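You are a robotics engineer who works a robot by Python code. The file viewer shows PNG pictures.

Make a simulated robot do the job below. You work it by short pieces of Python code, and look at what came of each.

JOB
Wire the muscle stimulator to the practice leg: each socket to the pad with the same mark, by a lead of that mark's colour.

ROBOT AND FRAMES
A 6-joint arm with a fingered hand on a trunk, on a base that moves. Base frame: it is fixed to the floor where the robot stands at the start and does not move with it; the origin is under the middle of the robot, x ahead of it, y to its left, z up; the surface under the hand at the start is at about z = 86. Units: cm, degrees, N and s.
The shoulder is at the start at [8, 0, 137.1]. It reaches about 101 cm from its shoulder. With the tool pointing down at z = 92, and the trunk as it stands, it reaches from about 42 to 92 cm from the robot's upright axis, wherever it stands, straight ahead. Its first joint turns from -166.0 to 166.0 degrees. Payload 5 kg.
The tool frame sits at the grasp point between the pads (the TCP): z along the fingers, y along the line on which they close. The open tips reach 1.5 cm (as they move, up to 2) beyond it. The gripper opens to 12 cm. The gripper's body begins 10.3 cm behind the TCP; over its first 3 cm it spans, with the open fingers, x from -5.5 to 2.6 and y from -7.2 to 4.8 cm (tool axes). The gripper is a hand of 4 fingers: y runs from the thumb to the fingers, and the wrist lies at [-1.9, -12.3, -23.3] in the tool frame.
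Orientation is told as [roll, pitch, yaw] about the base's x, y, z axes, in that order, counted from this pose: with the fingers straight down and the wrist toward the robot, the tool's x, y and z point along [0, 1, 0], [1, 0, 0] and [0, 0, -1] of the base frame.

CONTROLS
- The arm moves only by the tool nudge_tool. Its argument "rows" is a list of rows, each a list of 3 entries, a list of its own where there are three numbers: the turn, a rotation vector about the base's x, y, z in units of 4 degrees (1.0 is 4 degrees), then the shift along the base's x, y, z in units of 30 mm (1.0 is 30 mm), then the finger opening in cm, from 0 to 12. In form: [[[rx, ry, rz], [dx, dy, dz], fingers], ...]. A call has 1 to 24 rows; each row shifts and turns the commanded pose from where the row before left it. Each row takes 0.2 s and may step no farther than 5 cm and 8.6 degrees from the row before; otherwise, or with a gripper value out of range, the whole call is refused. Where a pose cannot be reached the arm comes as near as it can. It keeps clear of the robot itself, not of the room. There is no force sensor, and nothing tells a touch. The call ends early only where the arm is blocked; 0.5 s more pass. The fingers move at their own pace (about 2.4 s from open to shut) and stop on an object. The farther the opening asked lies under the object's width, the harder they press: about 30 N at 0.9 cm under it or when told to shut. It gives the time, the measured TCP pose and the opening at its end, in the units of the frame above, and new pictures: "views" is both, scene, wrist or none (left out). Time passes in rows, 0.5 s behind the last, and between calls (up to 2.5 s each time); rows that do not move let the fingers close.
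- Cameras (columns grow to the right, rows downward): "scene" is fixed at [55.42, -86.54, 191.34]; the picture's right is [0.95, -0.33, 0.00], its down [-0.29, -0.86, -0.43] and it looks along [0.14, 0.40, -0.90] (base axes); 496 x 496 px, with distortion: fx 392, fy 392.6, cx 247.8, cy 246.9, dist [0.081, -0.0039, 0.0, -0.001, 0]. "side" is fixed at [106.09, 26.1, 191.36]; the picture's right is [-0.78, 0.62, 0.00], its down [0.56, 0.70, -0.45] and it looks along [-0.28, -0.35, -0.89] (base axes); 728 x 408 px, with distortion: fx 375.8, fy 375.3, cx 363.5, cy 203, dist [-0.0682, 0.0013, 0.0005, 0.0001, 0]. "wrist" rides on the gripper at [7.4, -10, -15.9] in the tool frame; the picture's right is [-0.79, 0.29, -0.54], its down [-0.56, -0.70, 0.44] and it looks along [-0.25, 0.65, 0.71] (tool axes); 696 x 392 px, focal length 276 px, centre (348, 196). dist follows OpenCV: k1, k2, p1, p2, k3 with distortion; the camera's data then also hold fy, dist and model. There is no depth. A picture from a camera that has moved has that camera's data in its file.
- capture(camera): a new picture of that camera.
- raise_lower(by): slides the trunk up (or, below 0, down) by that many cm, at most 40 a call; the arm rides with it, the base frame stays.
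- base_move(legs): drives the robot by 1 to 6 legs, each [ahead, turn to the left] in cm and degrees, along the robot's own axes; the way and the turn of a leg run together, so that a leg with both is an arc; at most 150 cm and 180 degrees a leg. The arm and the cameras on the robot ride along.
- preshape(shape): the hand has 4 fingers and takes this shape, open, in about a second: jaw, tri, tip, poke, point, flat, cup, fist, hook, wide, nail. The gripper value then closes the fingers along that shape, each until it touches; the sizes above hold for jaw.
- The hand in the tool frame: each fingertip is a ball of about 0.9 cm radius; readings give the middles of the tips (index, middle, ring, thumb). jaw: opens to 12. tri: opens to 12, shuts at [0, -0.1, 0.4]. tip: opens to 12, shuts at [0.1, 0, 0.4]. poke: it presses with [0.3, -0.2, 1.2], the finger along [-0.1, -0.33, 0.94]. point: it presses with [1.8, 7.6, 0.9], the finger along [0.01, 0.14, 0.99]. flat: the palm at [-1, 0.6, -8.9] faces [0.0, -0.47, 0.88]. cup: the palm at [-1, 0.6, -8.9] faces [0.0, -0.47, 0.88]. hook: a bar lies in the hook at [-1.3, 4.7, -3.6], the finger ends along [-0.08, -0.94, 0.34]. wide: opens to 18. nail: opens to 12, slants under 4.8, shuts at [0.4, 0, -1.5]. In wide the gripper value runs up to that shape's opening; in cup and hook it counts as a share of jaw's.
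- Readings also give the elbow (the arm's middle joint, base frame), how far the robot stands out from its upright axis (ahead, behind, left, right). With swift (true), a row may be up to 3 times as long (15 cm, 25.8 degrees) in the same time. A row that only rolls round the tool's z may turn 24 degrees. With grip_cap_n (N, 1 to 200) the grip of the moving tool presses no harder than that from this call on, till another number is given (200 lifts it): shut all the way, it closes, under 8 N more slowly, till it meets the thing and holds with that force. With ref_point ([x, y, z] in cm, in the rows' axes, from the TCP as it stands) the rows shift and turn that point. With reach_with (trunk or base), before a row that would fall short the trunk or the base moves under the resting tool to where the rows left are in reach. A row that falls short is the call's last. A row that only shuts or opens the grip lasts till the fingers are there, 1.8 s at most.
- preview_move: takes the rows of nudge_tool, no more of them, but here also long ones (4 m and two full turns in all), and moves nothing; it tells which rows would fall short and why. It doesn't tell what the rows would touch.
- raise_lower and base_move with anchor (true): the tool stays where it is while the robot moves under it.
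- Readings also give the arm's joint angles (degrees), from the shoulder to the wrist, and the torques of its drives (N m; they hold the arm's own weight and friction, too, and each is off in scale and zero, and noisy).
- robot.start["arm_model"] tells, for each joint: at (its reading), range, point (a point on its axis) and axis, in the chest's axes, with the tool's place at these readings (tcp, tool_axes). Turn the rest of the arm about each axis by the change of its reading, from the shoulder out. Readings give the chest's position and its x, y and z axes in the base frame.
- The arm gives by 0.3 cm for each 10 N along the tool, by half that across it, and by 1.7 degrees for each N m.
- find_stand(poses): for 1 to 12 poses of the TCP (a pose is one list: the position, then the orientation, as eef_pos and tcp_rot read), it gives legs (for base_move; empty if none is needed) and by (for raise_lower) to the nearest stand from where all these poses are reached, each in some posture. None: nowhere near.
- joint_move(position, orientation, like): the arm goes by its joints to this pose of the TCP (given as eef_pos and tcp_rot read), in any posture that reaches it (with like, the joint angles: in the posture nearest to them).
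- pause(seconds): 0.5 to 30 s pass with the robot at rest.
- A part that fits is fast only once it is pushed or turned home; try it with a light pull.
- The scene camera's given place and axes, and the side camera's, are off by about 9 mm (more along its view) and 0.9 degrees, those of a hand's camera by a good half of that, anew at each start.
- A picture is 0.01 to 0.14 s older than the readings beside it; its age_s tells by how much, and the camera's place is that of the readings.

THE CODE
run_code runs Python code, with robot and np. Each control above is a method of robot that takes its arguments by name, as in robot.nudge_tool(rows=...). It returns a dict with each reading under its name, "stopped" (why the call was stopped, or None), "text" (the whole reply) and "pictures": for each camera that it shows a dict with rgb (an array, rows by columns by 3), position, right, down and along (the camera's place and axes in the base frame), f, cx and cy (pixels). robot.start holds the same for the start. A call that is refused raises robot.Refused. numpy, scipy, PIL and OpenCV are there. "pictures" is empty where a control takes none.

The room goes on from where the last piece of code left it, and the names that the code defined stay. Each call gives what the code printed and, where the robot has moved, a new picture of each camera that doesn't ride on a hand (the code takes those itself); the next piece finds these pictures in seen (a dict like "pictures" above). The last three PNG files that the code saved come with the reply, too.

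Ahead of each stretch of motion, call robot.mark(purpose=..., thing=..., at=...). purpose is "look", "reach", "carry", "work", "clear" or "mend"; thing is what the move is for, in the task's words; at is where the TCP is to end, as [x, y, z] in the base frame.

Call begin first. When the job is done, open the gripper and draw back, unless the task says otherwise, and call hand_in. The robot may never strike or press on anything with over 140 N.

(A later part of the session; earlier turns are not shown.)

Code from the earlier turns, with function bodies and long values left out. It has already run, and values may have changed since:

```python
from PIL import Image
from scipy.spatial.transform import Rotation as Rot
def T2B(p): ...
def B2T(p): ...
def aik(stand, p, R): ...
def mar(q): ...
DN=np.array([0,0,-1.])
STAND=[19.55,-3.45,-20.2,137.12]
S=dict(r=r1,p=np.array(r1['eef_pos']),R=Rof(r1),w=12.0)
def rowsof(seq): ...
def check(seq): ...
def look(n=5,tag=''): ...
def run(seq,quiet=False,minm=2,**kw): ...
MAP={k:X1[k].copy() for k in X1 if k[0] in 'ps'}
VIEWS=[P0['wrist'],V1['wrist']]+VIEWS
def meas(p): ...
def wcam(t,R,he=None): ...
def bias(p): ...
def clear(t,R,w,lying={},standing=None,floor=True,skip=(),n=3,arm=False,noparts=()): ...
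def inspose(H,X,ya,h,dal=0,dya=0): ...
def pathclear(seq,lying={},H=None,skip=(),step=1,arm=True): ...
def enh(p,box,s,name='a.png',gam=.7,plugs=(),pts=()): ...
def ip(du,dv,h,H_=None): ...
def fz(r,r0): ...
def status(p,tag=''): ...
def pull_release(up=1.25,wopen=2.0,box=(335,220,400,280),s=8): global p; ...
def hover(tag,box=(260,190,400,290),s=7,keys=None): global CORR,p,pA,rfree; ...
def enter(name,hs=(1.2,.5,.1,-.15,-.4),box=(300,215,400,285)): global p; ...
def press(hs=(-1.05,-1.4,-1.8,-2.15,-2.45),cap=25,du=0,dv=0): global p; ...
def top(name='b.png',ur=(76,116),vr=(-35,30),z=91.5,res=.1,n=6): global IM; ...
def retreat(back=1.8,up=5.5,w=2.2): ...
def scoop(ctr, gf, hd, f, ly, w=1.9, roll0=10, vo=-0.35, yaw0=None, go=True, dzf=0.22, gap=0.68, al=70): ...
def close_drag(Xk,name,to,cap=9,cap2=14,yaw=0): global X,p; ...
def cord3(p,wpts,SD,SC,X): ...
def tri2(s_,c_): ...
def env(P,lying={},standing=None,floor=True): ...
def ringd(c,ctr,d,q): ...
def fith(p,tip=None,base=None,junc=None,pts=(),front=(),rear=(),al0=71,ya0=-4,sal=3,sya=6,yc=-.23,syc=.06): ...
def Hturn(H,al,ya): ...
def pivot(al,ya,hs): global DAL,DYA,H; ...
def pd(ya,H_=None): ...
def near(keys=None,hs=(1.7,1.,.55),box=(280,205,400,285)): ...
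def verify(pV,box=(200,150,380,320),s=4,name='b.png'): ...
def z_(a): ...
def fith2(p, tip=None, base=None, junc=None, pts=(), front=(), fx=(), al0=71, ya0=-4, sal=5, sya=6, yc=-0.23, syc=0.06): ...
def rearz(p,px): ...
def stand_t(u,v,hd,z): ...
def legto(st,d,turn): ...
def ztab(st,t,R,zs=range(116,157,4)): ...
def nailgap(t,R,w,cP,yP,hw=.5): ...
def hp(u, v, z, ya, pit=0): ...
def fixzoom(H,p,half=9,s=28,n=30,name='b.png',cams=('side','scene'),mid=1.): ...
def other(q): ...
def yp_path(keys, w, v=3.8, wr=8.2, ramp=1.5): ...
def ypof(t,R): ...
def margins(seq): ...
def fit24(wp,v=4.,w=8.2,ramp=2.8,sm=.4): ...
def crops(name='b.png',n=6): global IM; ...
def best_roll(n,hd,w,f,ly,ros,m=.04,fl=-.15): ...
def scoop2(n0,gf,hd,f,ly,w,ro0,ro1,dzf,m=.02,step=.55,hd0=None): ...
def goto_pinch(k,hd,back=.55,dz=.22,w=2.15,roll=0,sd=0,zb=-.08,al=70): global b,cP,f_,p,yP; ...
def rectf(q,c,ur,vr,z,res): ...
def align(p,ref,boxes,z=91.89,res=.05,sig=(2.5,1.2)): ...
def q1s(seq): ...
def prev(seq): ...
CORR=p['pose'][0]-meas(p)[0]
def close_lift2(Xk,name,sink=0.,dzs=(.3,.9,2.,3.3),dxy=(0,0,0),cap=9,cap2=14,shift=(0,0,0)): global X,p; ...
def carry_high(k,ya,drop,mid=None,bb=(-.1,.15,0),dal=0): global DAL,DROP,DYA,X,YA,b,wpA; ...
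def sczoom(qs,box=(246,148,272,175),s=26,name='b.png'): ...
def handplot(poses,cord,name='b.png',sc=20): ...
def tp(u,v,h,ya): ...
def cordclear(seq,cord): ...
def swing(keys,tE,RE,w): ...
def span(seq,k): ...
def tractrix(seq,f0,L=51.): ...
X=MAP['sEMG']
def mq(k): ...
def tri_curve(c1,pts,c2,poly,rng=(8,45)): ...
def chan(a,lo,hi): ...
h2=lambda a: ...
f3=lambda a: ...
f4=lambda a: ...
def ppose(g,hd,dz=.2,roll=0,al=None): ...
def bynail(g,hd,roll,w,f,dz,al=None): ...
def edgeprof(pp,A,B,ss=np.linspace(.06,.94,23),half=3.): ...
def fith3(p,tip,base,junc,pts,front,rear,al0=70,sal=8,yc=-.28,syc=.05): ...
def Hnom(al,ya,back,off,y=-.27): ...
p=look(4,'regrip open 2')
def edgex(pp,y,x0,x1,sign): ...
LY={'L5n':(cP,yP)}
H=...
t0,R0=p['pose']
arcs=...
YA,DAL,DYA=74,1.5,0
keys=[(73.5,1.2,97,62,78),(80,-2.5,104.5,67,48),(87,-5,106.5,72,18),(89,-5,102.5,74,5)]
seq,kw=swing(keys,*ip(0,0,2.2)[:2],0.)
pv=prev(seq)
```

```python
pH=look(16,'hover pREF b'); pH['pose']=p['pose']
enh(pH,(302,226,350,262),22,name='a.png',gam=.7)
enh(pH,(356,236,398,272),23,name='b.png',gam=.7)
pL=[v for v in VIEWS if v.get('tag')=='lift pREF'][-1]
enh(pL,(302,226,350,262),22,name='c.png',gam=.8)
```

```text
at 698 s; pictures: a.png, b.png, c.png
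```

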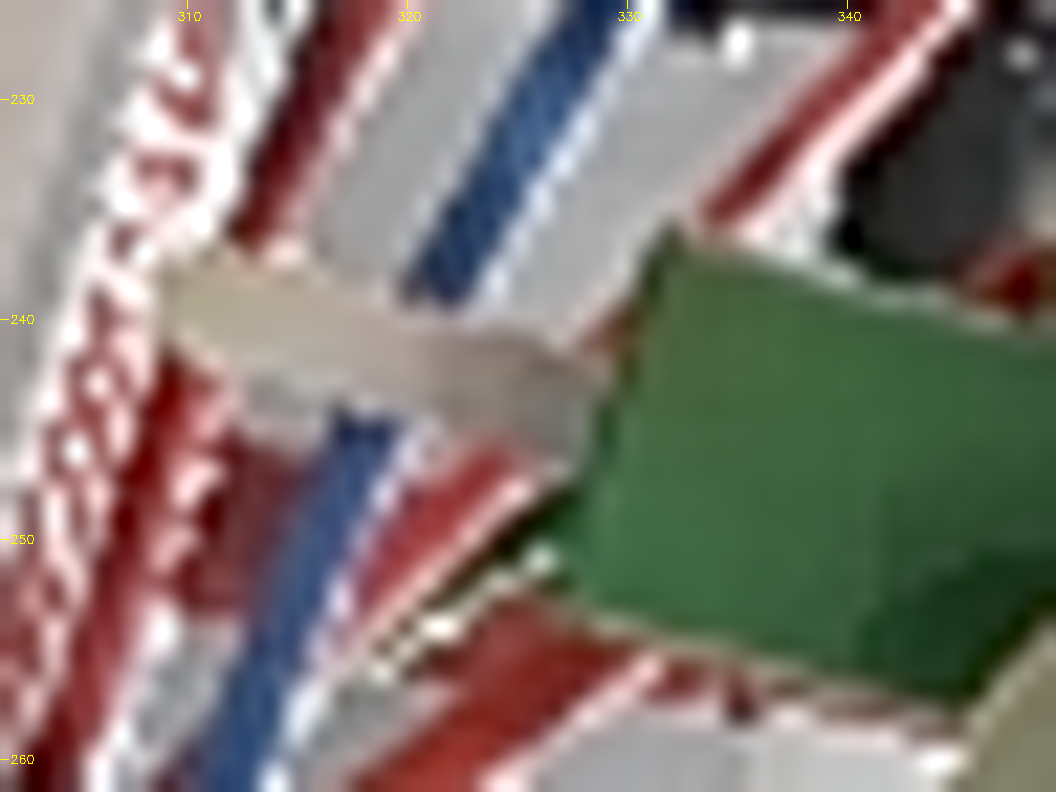

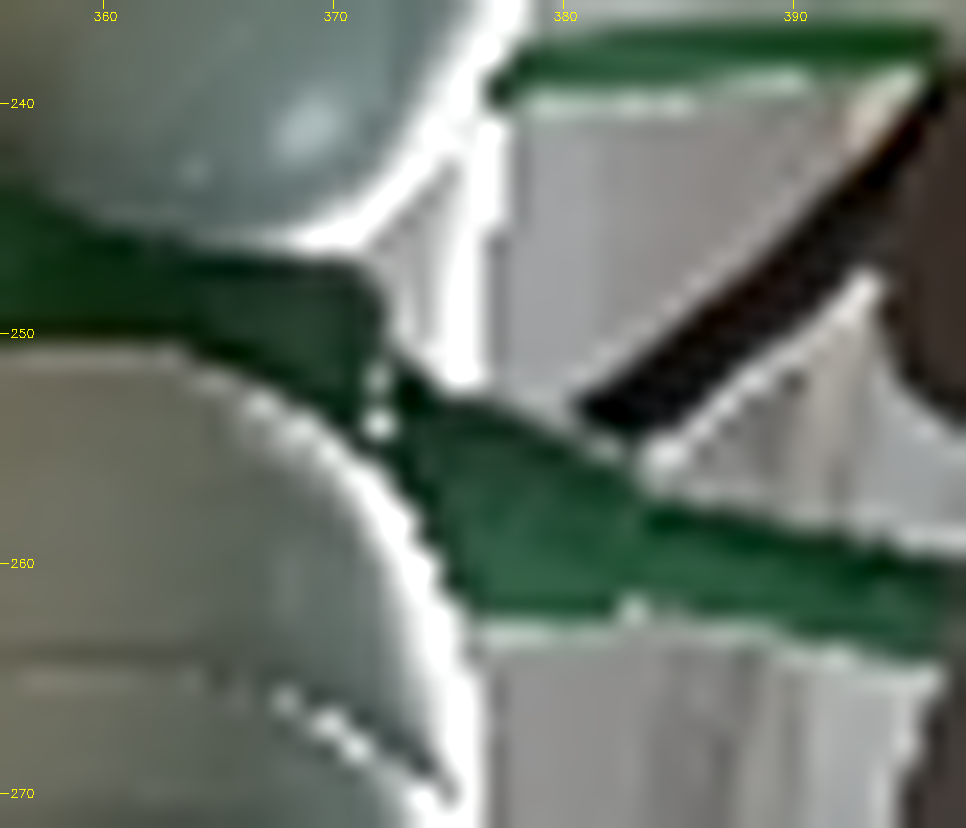

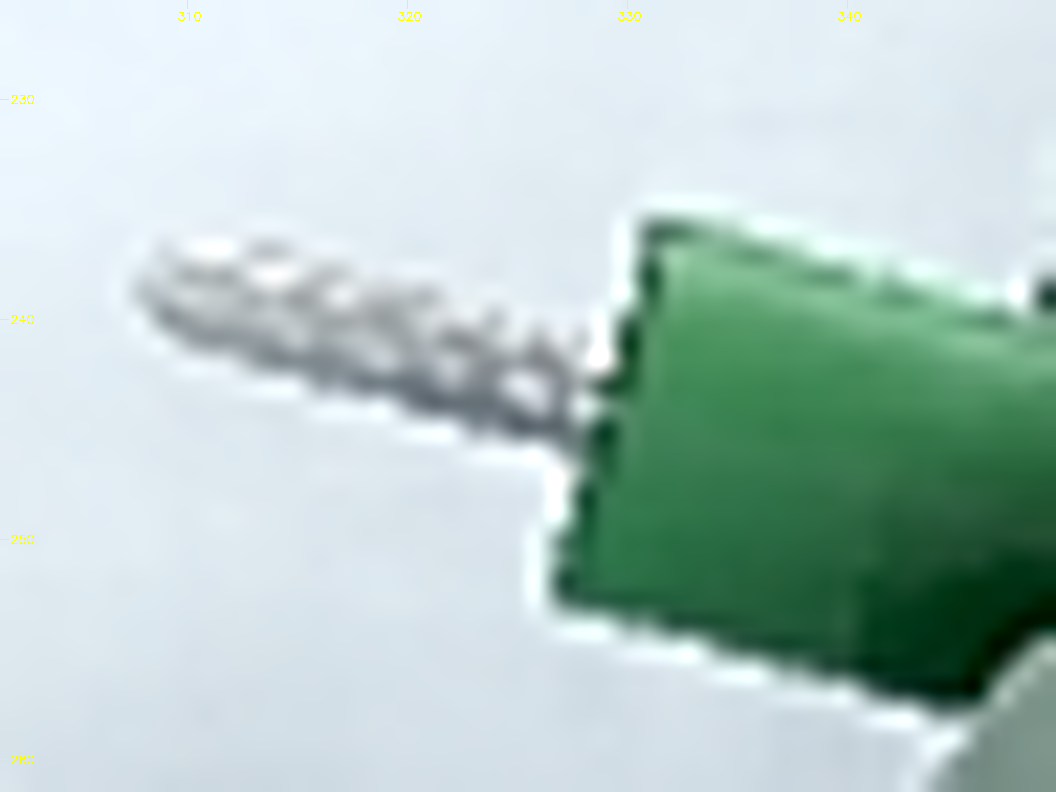

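```python
kw3=dict(tip=(308.1,238.7),base=(328.7,244.3),junc=(383.2,259.7),pts=[(335,236.8),(341,238.5),(347,240.2),(371,247.0),(330,254.0),(337,256),(343,257.6)],front=np.array([(330.5,238.5),(329.7,241.2),(327.9,247.5),(327.0,251)]),rear=np.array([(372.4,249.5),(372.1,252),(372.0,254)]))
for al in (62,65,68,71,74): fith3(pH,**kw3,al0=al,sal=.1,yc=-.24)
H3=fith3(pH,**kw3,al0=69,sal=4,yc=-.24)
```

```text
[ 0.82 -0.37 -0.96 62.01 -2.54] sd [0.04 0.05 0.08 0.1  0.57] cost 9.5 back 0.64 off 0.33 tip-hole [ 0.25 -0.09  2.26] dir [ 0.08  0.03 -1.  ] [-0.9 -0.8 -0.8 -0.8  0.9  1.   1.4 -0.4  0.1  3.5  0.1  1.8  0.4  0.4  0.1  0.1  0.3  0.1  0.9  2.1 -2.   0.1]
[ 0.85 -0.38 -0.97 65.   -4.42] sd [0.03 0.05 0.08 0.1  0.56] cost 7.1 back 0.65 off 0.34 tip-hole [ 0.07 -0.15  2.23] dir [ 0.02  0.02 -1.  ] [-0.9 -0.8 -0.8 -0.8  1.2  1.2  1.5 -0.9 -0.1  1.6 -0.2  1.   0.3  0.3  0.2  0.1  0.1  0.2  0.6  1.6 -1.8  0. ]
[ 0.84 -0.36 -0.94 68.01 -6.28] sd [0.03 0.05 0.07 0.1  0.54] cost 5.8 back 0.64 off 0.39 tip-hole [-0.06 -0.18  2.22] dir [-0.04 -0.   -1.  ] [-0.8 -0.8 -0.8 -0.8  1.3  1.2  1.5 -1.5 -0.4  0.9 -0.2  0.7  0.3  0.3  0.2  0.2  0.1  0.3  0.3  1.2 -1.   0.1]
[ 0.8  -0.31 -0.86 70.99 -7.77] sd [0.03 0.04 0.06 0.1  0.47] cost 5.8 back 0.60 off 0.49 tip-hole [-0.12 -0.19  2.24] dir [-0.09 -0.01 -1.  ] [-0.9 -0.8 -0.6 -0.2  1.2  1.1  1.4 -2.  -0.4  1.7 -0.3  1.3  0.4  0.   0.3  0.4  0.1  0.1  0.4  0.3  0.2 -0.1]
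[ 0.77 -0.27 -0.8  73.99 -9.33] sd [0.03 0.05 0.07 0.1  0.48] cost 8.9 back 0.55 off 0.59 tip-hole [-0.2  -0.21  2.27] dir [-0.15 -0.03 -0.99] [-1.  -0.8 -0.6  0.2  1.   1.   1.3 -2.6 -0.5  2.6 -0.2  1.9  0.5  0.2  0.9  1.   0.2  0.1  0.8  0.2  1.2 -0.1]
[ 0.82 -0.34 -0.89 69.4  -6.97] sd [0.03 0.04 0.07 1.45 0.88] cost 5.3 back 0.63 off 0.44 tip-hole [-0.08 -0.19  2.23] dir [-0.06 -0.01 -1.  ] [-0.9 -0.8 -0.7 -0.5  1.2  1.1  1.4 -1.7 -0.4  1.2 -0.2  1.   0.3  0.2  0.   0.1  0.   0.2  0.   0.8 -0.3  0.1]
at 698 s; pictures: none, as the robot has not moved
```

```python
H=H3; DAL,DYA=1.,0; b=bias(pH); print(B2T(b[0]))
seq=[ip(0,0,1.5),ip(0,0,.8),ip(0,0,.4)]
print(check(seq),[np.round(np.r_[np.linalg.norm(a)*4,np.linalg.norm(c)*3],2) for a,c,_ in rowsof(seq)],clear(*inspose(H,X,YA,-1.7,DAL,DYA),.3,{},n=3,arm=True))
r=run(seq)
hover('low pREF',box=(280,205,360,270),s=13,keys=['pREF']); fixzoom(H,p)
```

```text
[-0.11 -0.15 -0.  ]
(3, 'margin', np.float64(22.4), 'min|q6|', 40, 'maxstep', 2) [array([2.77, 0.69]), array([0. , 0.7]), array([0. , 0.4])] [(0.68, 'leg', 'th1'), (1.51, 'rimR', 'cam'), (2.36, 'table', 'cam')]
t 698.5 tab [89.32 -3.48 94.65] err [-0.   -0.2  -0.08] [-0.14  0.02  0.26] w 0.31 tips [0.49, 0.93, -1.4] [0.22, -1.28, -1.74] trunk 149.72
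   pREF [302.46 237.34] [-0.13 -0.18] r 0.91 n 45 rms 0.047 con 69
pnp ['pREF'] [-0.03  0.14  0.01] res 0.2
tip-hole [0.03 0.03 0.4 ] bias [-0.08 -0.13 -0.01]
at 699 s; pictures: scene, side, a.png, b.png
```

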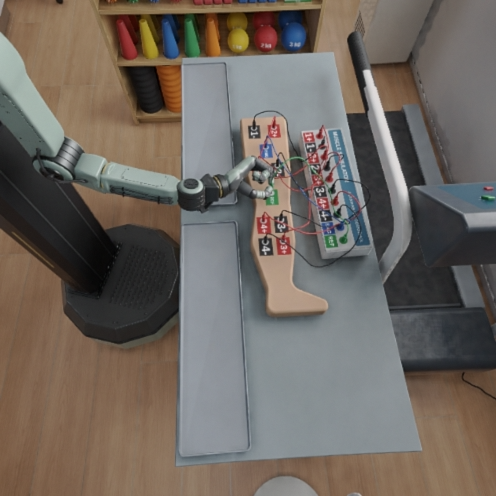

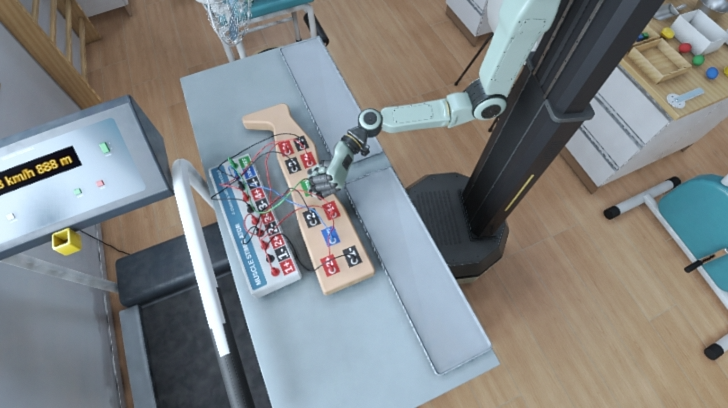

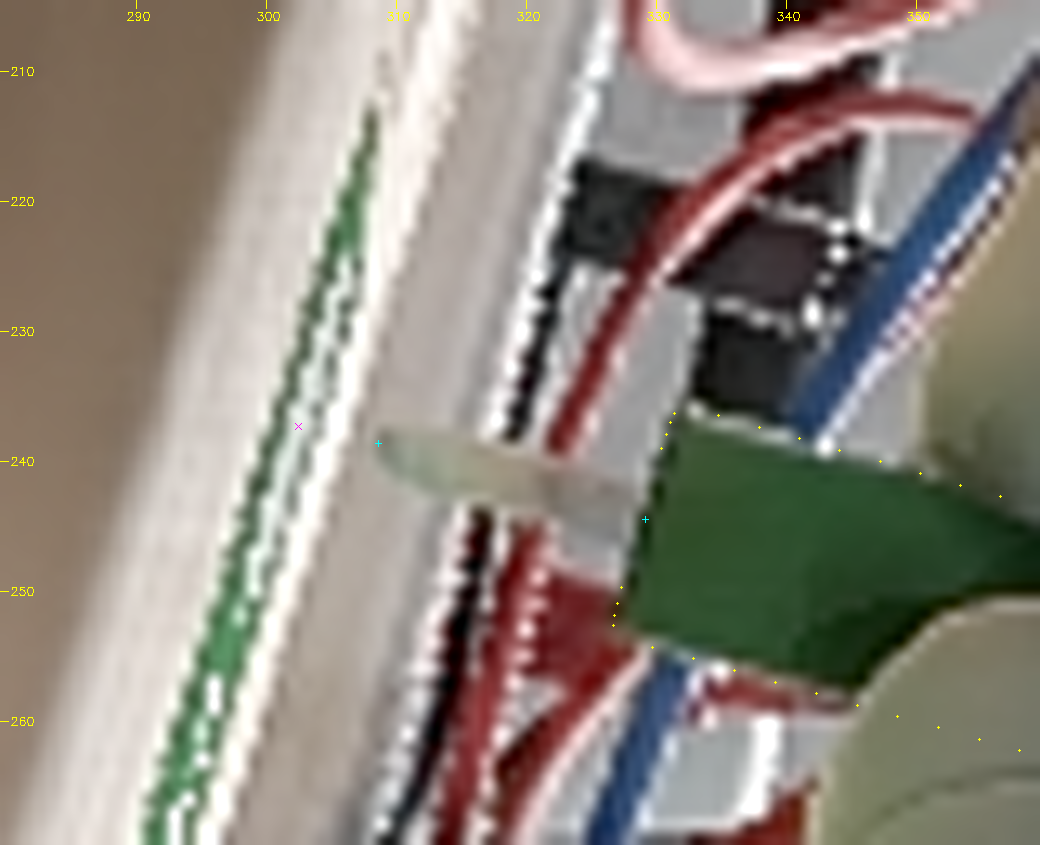

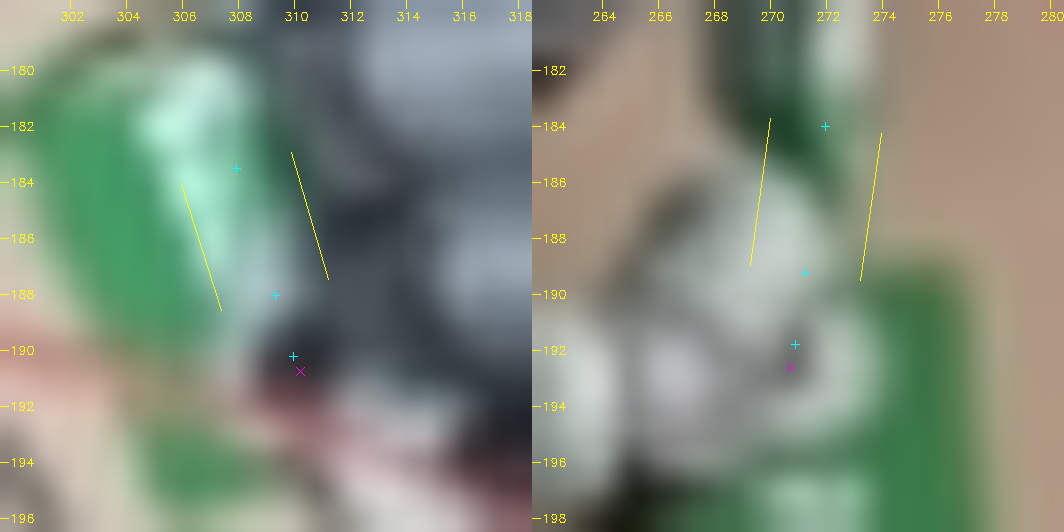

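```python
b=bias(p); pA=p; rfree=p['r']
robot.mark(purpose='work',thing='green lead, plug into pad REF',at=[float(x) for x in ip(0,0,-1.4)[0]])
r=run([ip(.08,.02,h) for h in (.2,-.05,-.25,-.42)],grip_cap_n=18)
p=look(4,'enter pREF'); t0,R0=status(p,'enter')
enh(p,(295,210,375,275),13,gam=.7,plugs=[(t0+R0@H['c'],R0@H['d'])],pts=[X])
```

```text
t 699.8 tab [89.21 -3.57 94.22] err [-0.16 -0.29  0.3 ] [-0.03  0.08  0.27] w 0.18 tips [0.49, 0.93, -1.4] [0.06, -1.33, -1.61] trunk 149.71
enter tip-hole [ 0.04 -0.03 -0.04] F [-2.  -1.3  7.2] w 0.18 slip [0.93 0.02]
at 700 s; pictures: scene, side, a.png
```

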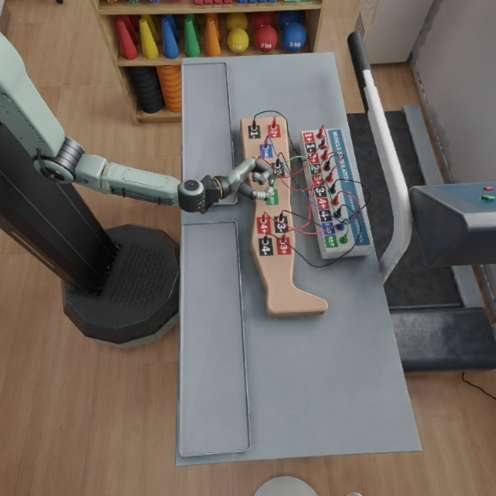

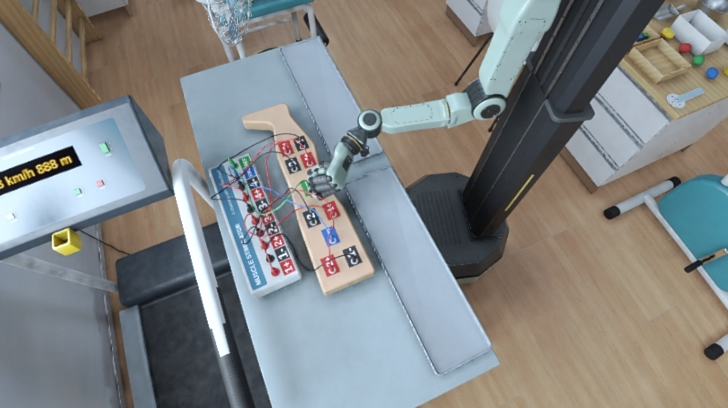

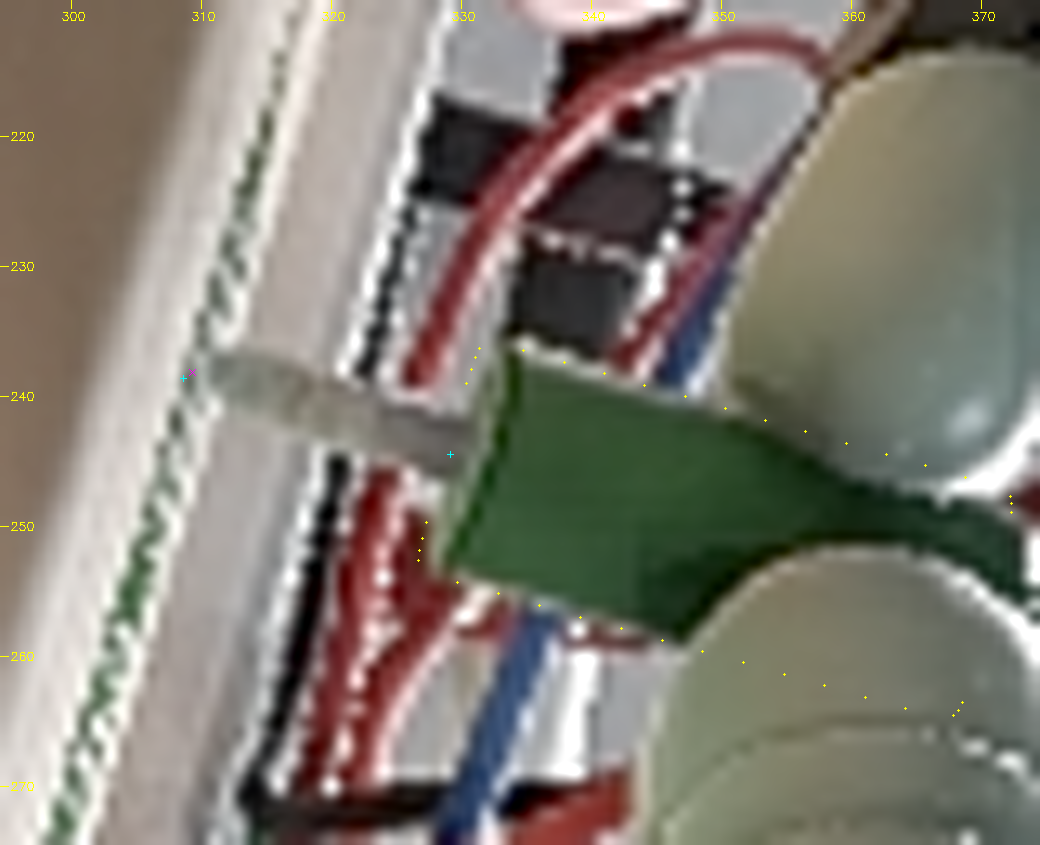

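```python
pC=look(16,'contact pREF'); t0,R0=meas(pC); pC['pose']=(t0+CORR,R0)
enh(pC,(302,226,350,262),22,name='a.png',gam=.8,pts=[X])
enh(pC,(358,238,400,274),23,name='c.png',gam=.7)
fixzoom(H,pC)
```

```text
at 700 s; pictures: a.png, c.png, b.png
```

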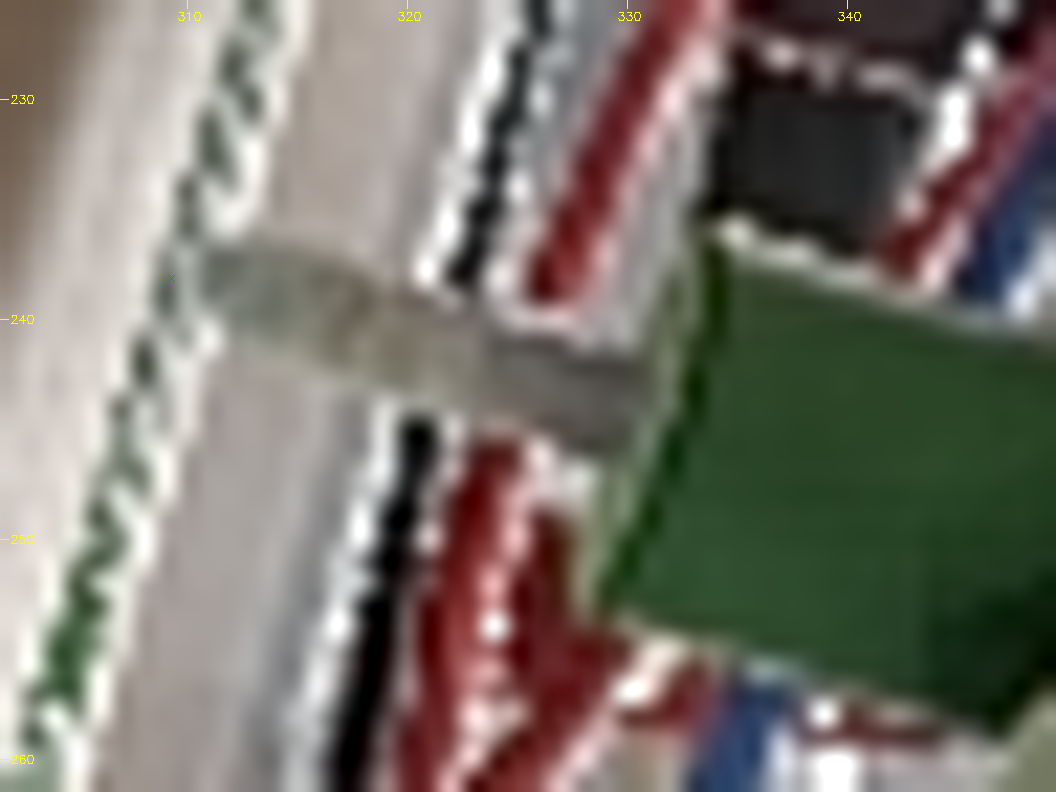

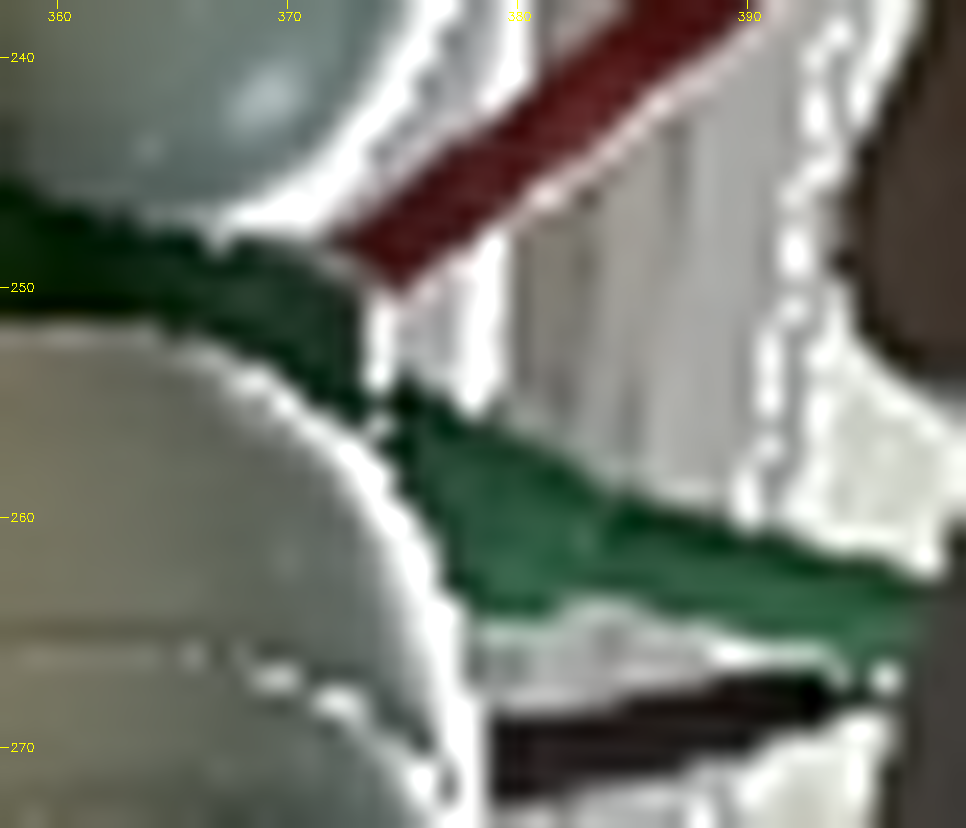

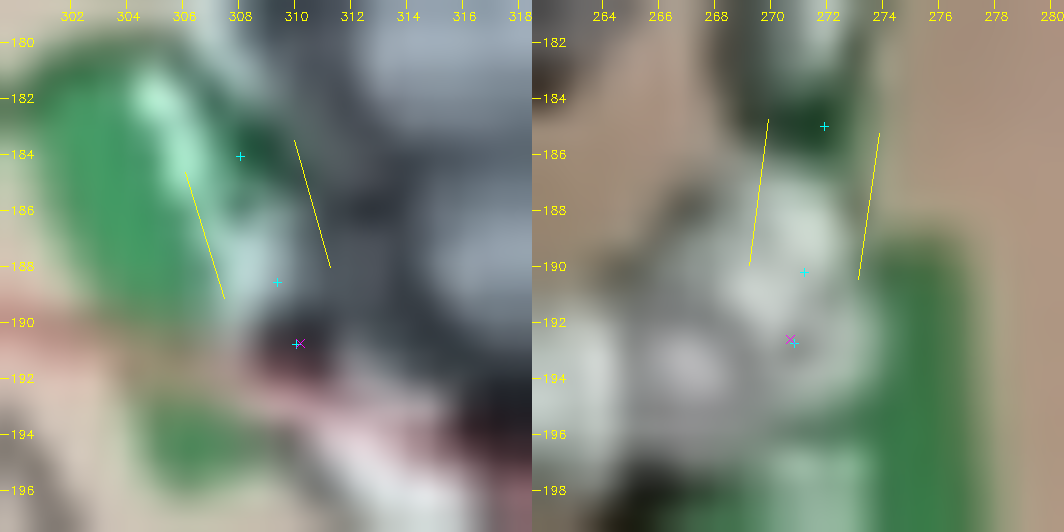

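```python
kwc=dict(tip=(310.2,238.0),base=(331.0,244.4),junc=(383.6,261.5),pts=[(336,237.0),(341,238.6),(347,240.7),(371,249.0),(331,254.4),(337,256.3),(344,258.2)],front=np.array([(333.2,239),(332.3,243),(330.8,247.5),(329.4,250.8),(331.6,239),(328.0,249)]),rear=np.array([(373.4,251),(373.4,253.5),(373.6,256)]))
for al in (70,73,76,79,82): fith3(pC,**kwc,al0=al,sal=.1,yc=-.24)
Hc=fith3(pC,**kwc,al0=76,sal=8,yc=-.24)
```

```text
[ 0.66 -0.29 -0.81 70.02 -4.68] sd [0.03 0.04 0.07 0.1  0.71] cost 12.8 back 0.49 off 0.58 tip-hole [0.18 0.07 0.09] dir [-0.02  0.05 -1.  ] [-0.6 -0.4 -0.8 -1.9  0.4  0.6  1.8 -1.3  0.2  1.6  0.4 -0.1  0.8  0.   1.   1.   0.3  2.9  3.8  0.7  0.2  2.5 -0.3  0.2]
[ 0.7  -0.33 -0.85 73.01 -6.18] sd [0.03 0.04 0.07 0.1  0.6 ] cost 8.2 back 0.50 off 0.55 tip-hole [-0.04  0.03  0.07] dir [-0.07  0.04 -1.  ] [-0.8 -0.6 -0.8 -1.6  0.6  0.8  2.1 -1.9  0.1  0.5 -0.2 -0.6  0.5  0.4  0.2  0.2  0.   0.8  1.4  0.1  0.4  2.5 -0.7  0.1]
[ 0.73 -0.37 -0.89 75.97 -7.3 ] sd [0.03 0.05 0.08 0.1  0.59] cost 11.2 back 0.49 off 0.54 tip-hole [-0.24 -0.01  0.06] dir [-0.13  0.03 -0.99] [-1.3 -0.8 -0.9 -0.7  0.6  1.   2.4 -2.7  0.3  0.3 -1.  -0.7  0.3  1.6  1.2  1.   0.8  0.7  0.4  0.5  0.5  2.4 -1.2 -0.3]
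[ 0.76 -0.4  -0.94 78.96 -8.78] sd [0.04 0.06 0.09 0.11 0.61] cost 21.3 back 0.49 off 0.51 tip-hole [-0.46 -0.06  0.07] dir [-0.18  0.02 -0.98] [-1.7 -1.1 -1.1 -0.5  0.7  1.   2.5 -3.3  0.1  0.5 -1.2 -0.6  0.2  3.3  3.3  3.   2.4  1.8  1.6  1.   0.5  2.2 -1.6 -0.4]
[  0.81  -0.45  -1.02  81.95 -10.29] sd [0.05 0.08 0.11 0.12 0.62] cost 33.7 back 0.51 off 0.46 tip-hole [-0.71 -0.12  0.09] dir [-0.24  0.01 -0.97] [-2.1 -1.5 -1.4 -0.4  0.9  1.2  2.7 -4.  -0.   0.8 -1.3 -0.4  0.2  5.1  5.4  5.   4.   2.9  2.8  1.4  0.6  2.1 -2.3 -0.5]
[ 0.71 -0.34 -0.86 73.68 -6.44] sd [0.03 0.05 0.07 0.98 0.68] cost 8.0 back 0.50 off 0.55 tip-hole [-0.08  0.02  0.06] dir [-0.08  0.03 -1.  ] [-0.9 -0.6 -0.8 -1.4  0.6  0.9  2.2 -2.1  0.1  0.4 -0.4 -0.7  0.5  0.6  0.   0.   0.1  0.3  0.9  0.1  0.4  2.5 -0.9 -0.3]
at 700 s; pictures: none, as the robot has not moved
```

```python
robot.mark(purpose='mend',thing='green lead, plug into pad REF',at=[float(x) for x in ip(0,0,0)[0]])
A0=S['p'].copy(); R0c=S['R']
H=Hc; DAL,DYA=4.,1.
q=ip(.17,.03,.4); print(B2T(q[0]-A0),np.degrees(Rot.from_matrix(q[1]@R0c.T).magnitude()))
r=run([(A0+[0,0,.45],R0c,0.),((A0+q[0])/2+[0,0,.35],q[1],0.),q])
p=look(16,'unloaded pREF'); t0,R0=meas(p); p['pose']=(t0+CORR,R0)
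enh(p,(296,224,350,262),20,name='a.png',gam=.8,pts=[X],plugs=[(t0+CORR+R0@H['c'],R0@H['d'])])
enh(p,(358,238,400,274),23,name='c.png',gam=.7,plugs=[(t0+CORR+R0@H['c'],R0@H['d'])])
fixzoom(H,p); print(B2T(t0+CORR+R0@H['tip']-X))
```

```text
[0.18 0.06 0.74] 1.9988331722641848
t 700.8 tab [89.45 -3.45 94.61] err [-0.1  -0.22 -0.05] [-0.    0.05  0.27] w 0.2 tips [0.64, 0.85, -1.4] [0.33, -1.36, -1.6] trunk 149.7
[0.11 0.08 0.4 ]
at 701 s; pictures: scene, side, a.png, c.png, b.png
```

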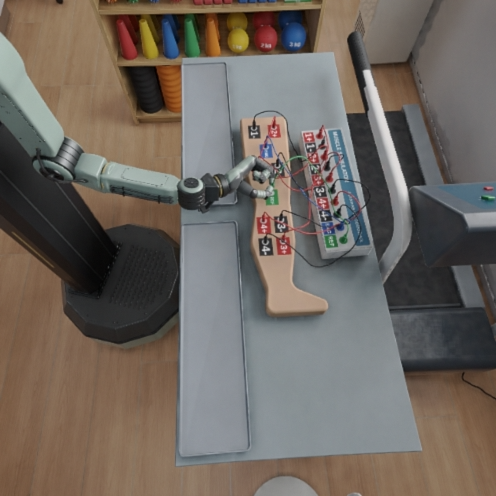

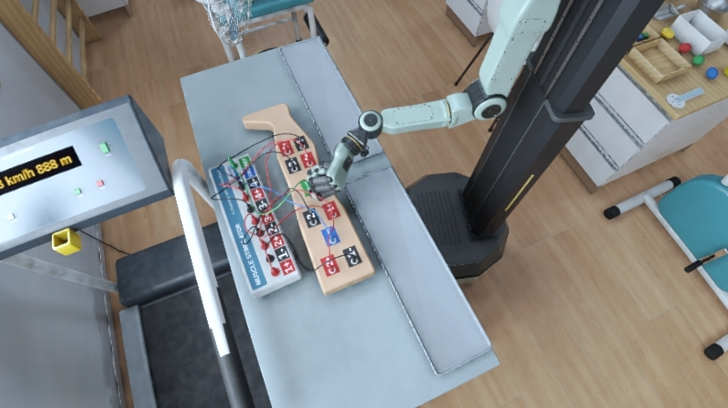

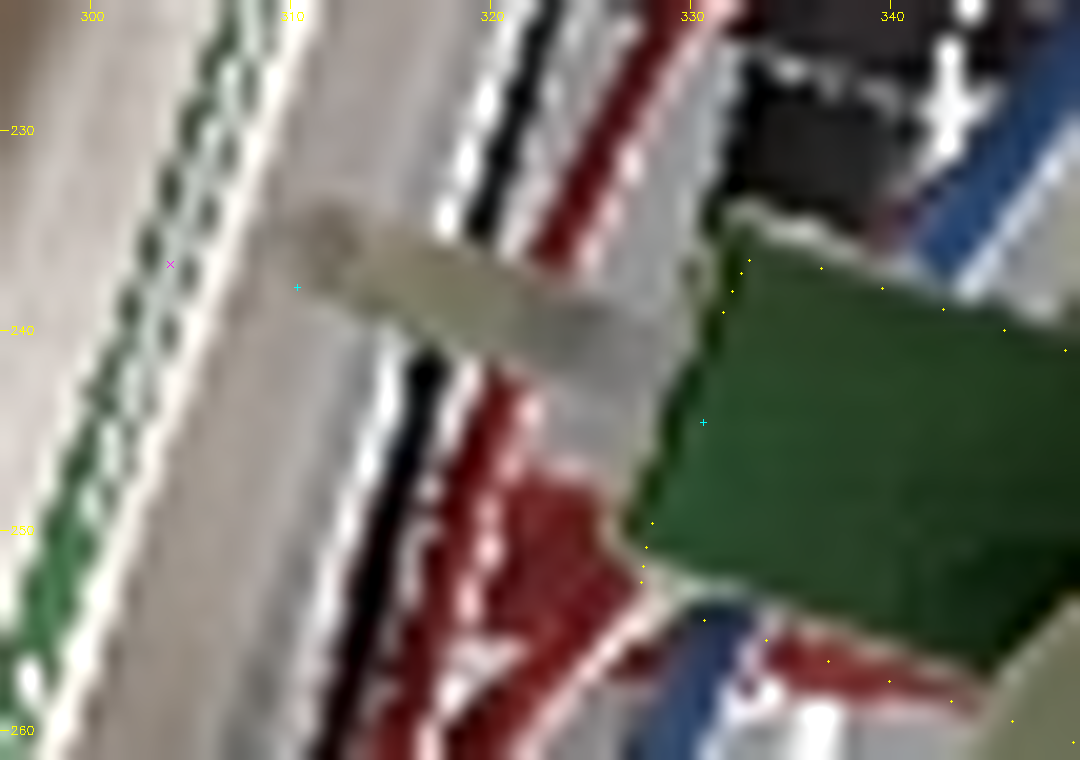

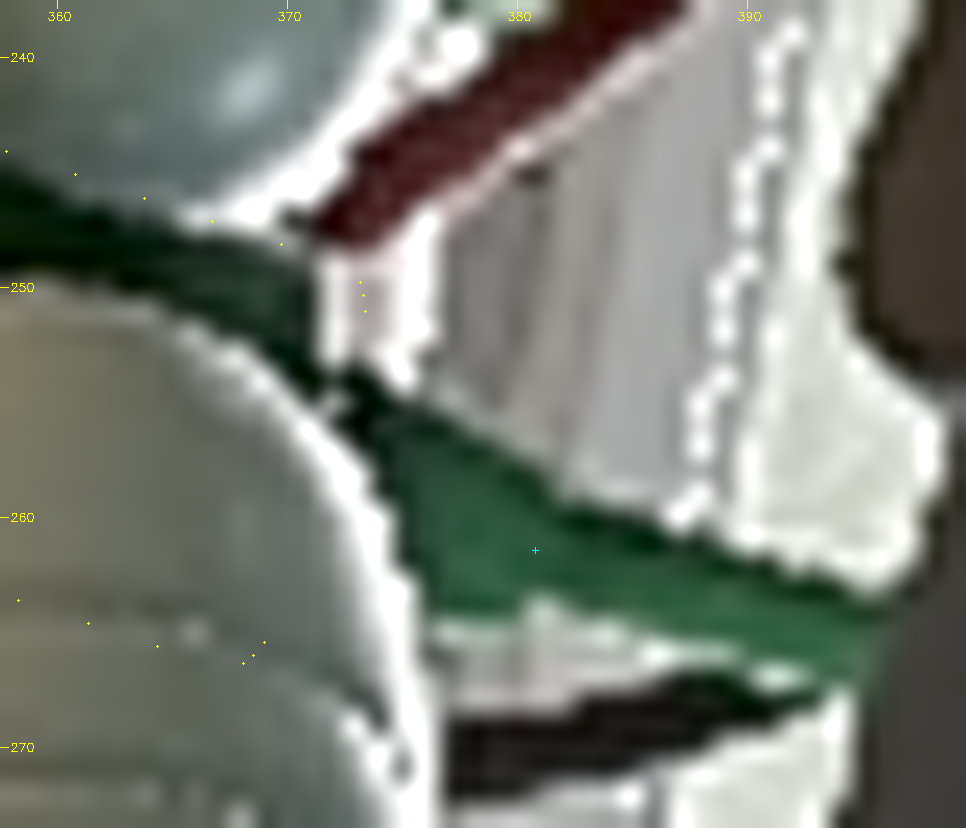

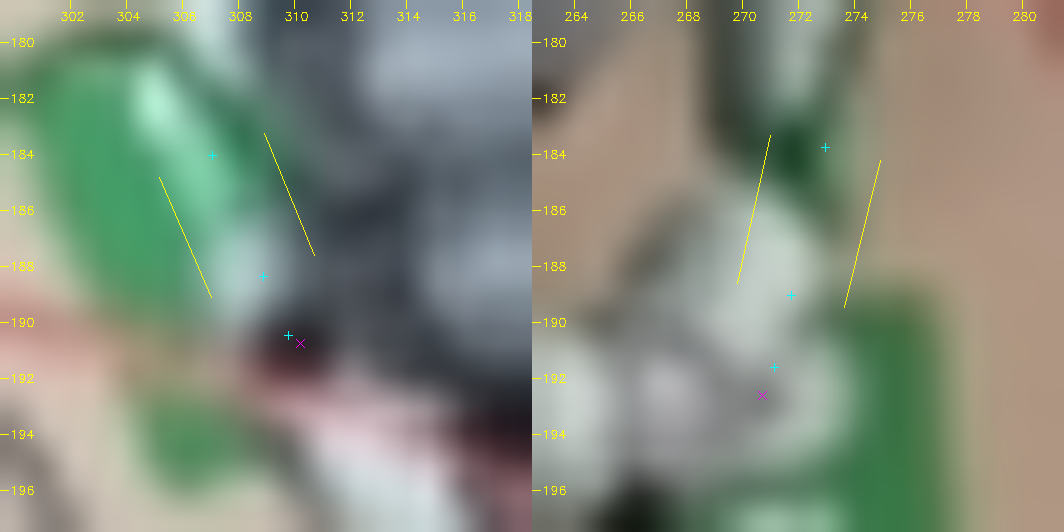

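```python
kwu=dict(tip=(309.4,235.0),base=(329.0,242.2),junc=(381.8,261.6),pts=[(335,235.3),(341,237.2),(347,239.4),(369,248.0),(330,252.5),(337,254.7),(344,257.0)],front=np.array([(331.0,237.5),(329.7,241.8),(328.3,245.8),(326.9,249.3),(329.6,237.3),(325.6,249)]),rear=np.array([(371.3,250),(371.5,252.5),(371.9,255)]))
for al in (70,73,76): fith3(p,**kwu,al0=al,sal=.1,yc=-.25)
Hu=fith3(p,**kwu,al0=74,sal=5,yc=-.25)
# calibration on the plug that stood in socket REF while pinched
pK=[v for v in VIEWS if v.get('tag')=='regripped 2'][-1]; t0,R0=meas(pK); pK['pose']=(t0+np.array(T2B([-.1,.21,.04])),R0)
Xs=X; X=MAP['sREF']
fith3(pK,tip=(309.6,236.7),base=(329.8,243),junc=(383.3,258.7),pts=[(337,235.7),(345,238.3),(350,239.9),(371,246.8),(330,252.3),(337,254.4),(344,256.5)],front=np.array([(331.3,237.5),(328.3,249)]),rear=np.array([(372.3,249),(372,253.5)]),al0=65,sal=1,yc=-.235)
X=Xs
```

```text
[ 0.83 -0.28 -0.82 70.02 -2.16] sd [0.03 0.04 0.06 0.1  0.57] cost 15.6 back 0.65 off 0.51 tip-hole [0.36 0.3  0.28] dir [ 0.01  0.06 -1.  ] [-1.4 -0.4 -0.3 -1.5  0.3  1.5  2.5 -1.5 -0.2  0.   0.1  0.5  0.5  0.1  0.3  0.6  0.4  4.5  3.4  1.4  0.6  3.9 -0.1  0.2]
[ 0.87 -0.31 -0.84 73.   -3.75] sd [0.03 0.04 0.07 0.1  0.63] cost 12.8 back 0.65 off 0.51 tip-hole [0.16 0.25 0.25] dir [-0.05  0.04 -1.  ] [-1.6 -0.5 -0.3 -1.1  0.4  1.7  2.7 -2.3 -0.3 -1.2 -0.5 -0.2  0.2  1.   0.4  0.1  0.5  1.9  1.2  0.6  1.   4.1 -0.2  0. ]
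[ 0.9  -0.33 -0.88 75.98 -5.06] sd [0.03 0.04 0.07 0.1  0.58] cost 15.1 back 0.65 off 0.51 tip-hole [-0.04  0.22  0.24] dir [-0.1   0.04 -0.99] [-2.1 -0.8 -0.4 -0.6  0.4  1.8  2.8 -2.9 -0.3 -1.5 -1.2 -0.3 -0.   2.3  1.8  1.1  0.1  0.3  0.2  0.1  1.   3.8 -0.5 -0.2]
[ 0.88 -0.31 -0.85 73.51 -4.01] sd [0.03 0.04 0.07 1.29 0.9 ] cost 12.8 back 0.65 off 0.51 tip-hole [0.12 0.25 0.24] dir [-0.06  0.04 -1.  ] [-1.7 -0.5 -0.3 -1.1  0.5  1.7  2.7 -2.4 -0.3 -1.4 -0.6 -0.3  0.2  1.1  0.6  0.1  0.4  1.6  0.9  0.5  1.   4.1 -0.3 -0.1]
[ 0.81 -0.25 -0.89 65.3  -2.54] sd [0.03 0.04 0.07 0.84 0.84] cost 5.6 back 0.64 off 0.41 tip-hole [ 0.15  0.14 -0.88] dir [ 0.   -0.02 -1.  ] [-0.3 -0.5 -0.5 -1.3  1.   1.4  1.9 -1.1  0.9  0.8 -0.4  0.3 -0.2  0.1  0.   0.8  1.5  0.3  0.3]
at 701 s; pictures: none, as the robot has not moved
```

```python
H=Hu; DAL,DYA=3.8,-1.; b=bias(p); pA=p; rfree=p['r']; print(B2T(b[0]))
seq=[ip(.21,.05,h) for h in (.3,.25,.05,-.13,-.28)]
print([np.round(np.r_[np.linalg.norm(a)*4,np.linalg.norm(c)*3],2) for a,c,_ in rowsof(seq)],clear(*inspose(H,X,YA,-1.7,DAL,DYA),.3,{},n=3,arm=True))
robot.mark(purpose='work',thing='green lead, plug into pad REF',at=[float(x) for x in ip(0,0,-1.4)[0]])
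r=run(seq)
p=look(6,'enter pREF 2'); t0,R0=status(p,'enter')
enh(p,(295,210,375,275),13,gam=.7,plugs=[(t0+R0@H['c'],R0@H['d'])],pts=[X])
```

```text
[-0.14 -0.08 -0.01]
[array([0.5, 0.2]), array([0.  , 0.05]), array([0. , 0.2]), array([0.  , 0.18]), array([0.  , 0.15])] [(0.84, 'leg', 'th1'), (1.48, 'rimR', 'cam'), (2.33, 'table', 'cam')]
t 702.3 tab [89.51 -3.73 94.19] err [-0.14 -0.34  0.06] [ 0.02 -0.21  0.2 ] w 0.17 tips [0.64, 0.85, -1.4] [0.33, -1.36, -1.6] trunk 149.7
enter tip-hole [ 0.17 -0.03 -0.23] F [ 1.5  0.3 -0.3] w 0.17 slip [ 0.01 -0.52]
at 702 s; pictures: scene, side, a.png
```

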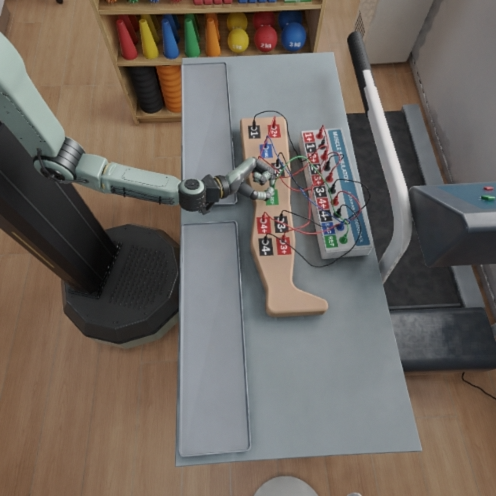

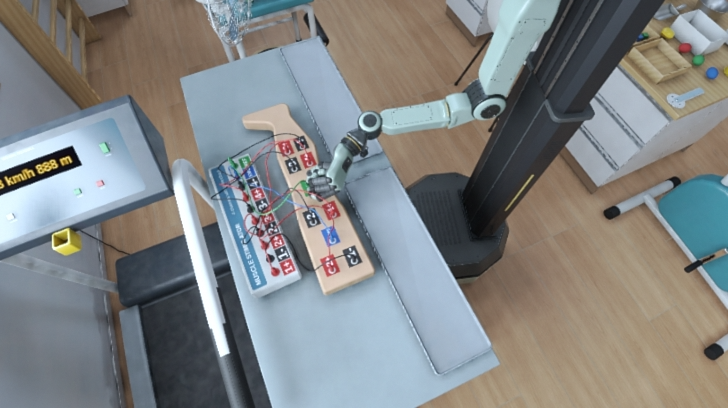

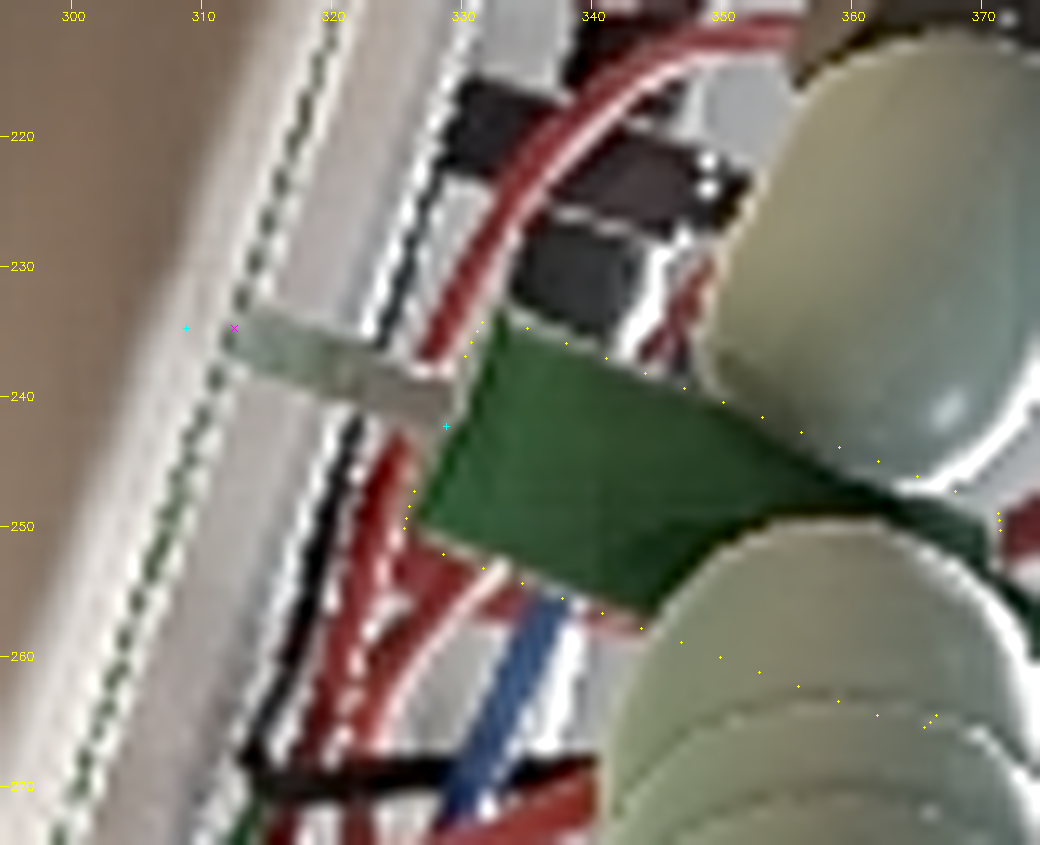

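```python
seq=[ip(du,.05,h) for du,h in ((.2,-.55),(.16,-.9),(.13,-1.3),(.1,-1.7),(.1,-2.05),(.1,-2.25))]
r=run(seq,grip_cap_n=26)
p=look(4,'pressed'); t0,R0=status(p); print(clear(t0,R0,.2,{},n=3))
enh(p,(320,215,400,285),10,gam=.6,plugs=[(X+[0,0,1.37],DN)],pts=[X+[0,0,2.74]])
```

```text
t 704.0 tab [89.48 -3.66 92.63] err [-0.06 -0.27  0.47] [ 0.09 -0.33  0.09] w 0.21 tips [0.51, 0.92, -1.33] [-0.01, -1.4, -1.68] trunk 149.7
 tip-hole [ 0.1   0.03 -1.78] F [-2.7  1.1 10.5] w 0.21 slip [ -1.49 -12.8 ]
[(0.75, 'leg', 'th1'), (1.33, 'rimR', 'cam'), (2.17, 'table', 'cam')]
at 704 s; pictures: scene, side, a.png
```

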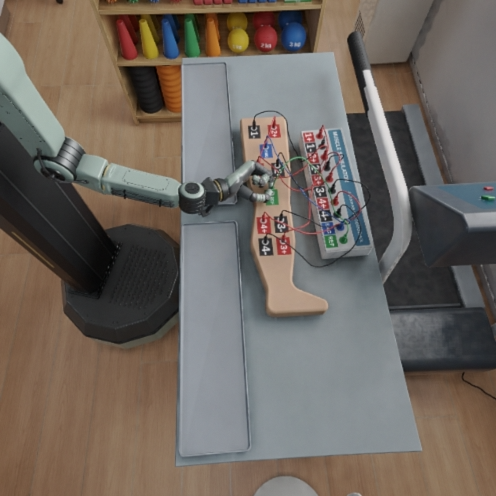

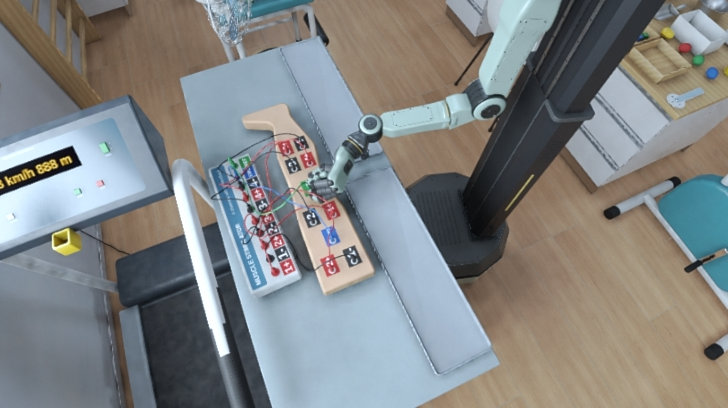

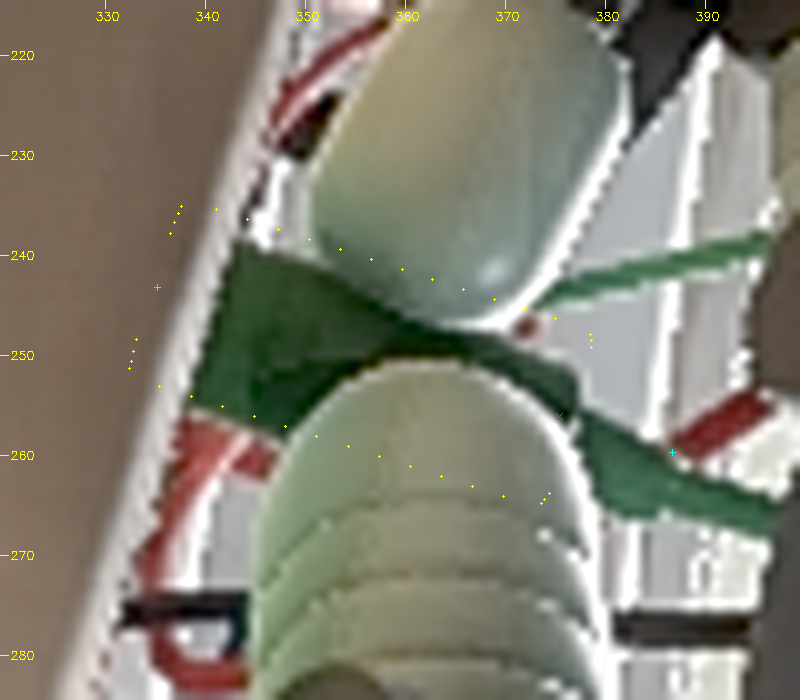

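```python
press(hs=(-2.38,-2.5),cap=27,du=.1,dv=.1)
pHm=p; e_=S['r']['eef_pos'][2]-S['p'][2]; print('give',e_)
pull_release(up=e_+.3,wopen=2.1,box=(330,220,400,280),s=9)
```

```text
t 704.5 tab [89.44 -3.64 92.58] err [-0.09 -0.3   0.67] [ 0.15 -0.45  0.08] w 0.2 tips [0.51, 0.92, -1.33] [-0.01, -1.4, -1.68] trunk 149.72
 tip-hole [ 0.07  0.04 -1.78] F [-5.3 -0.1 15. ] w 0.2 slip [-2.4 -4.4]
give 0.6698978028646536
t 705.2 tab [89.28 -3.66 92.51] err [-0.25 -0.32 -0.37] [-0.02  0.01  0.12] w 0.12 tips [0.51, 0.92, -1.33] [0.09, -1.41, -1.71] trunk 149.72
pull F [ 1.6 -0.2 -3.6] rise -0.07
t 706.0 tab [89.42 -3.63 92.56] err [-0.12 -0.29 -0.02] [ 0.02 -0.21  0.2 ] w 0.47 tips [0.45, 1.14, -1.4] [0.06, -1.62, -1.68] trunk 149.75
at 706 s; pictures: scene, side, a.png
```

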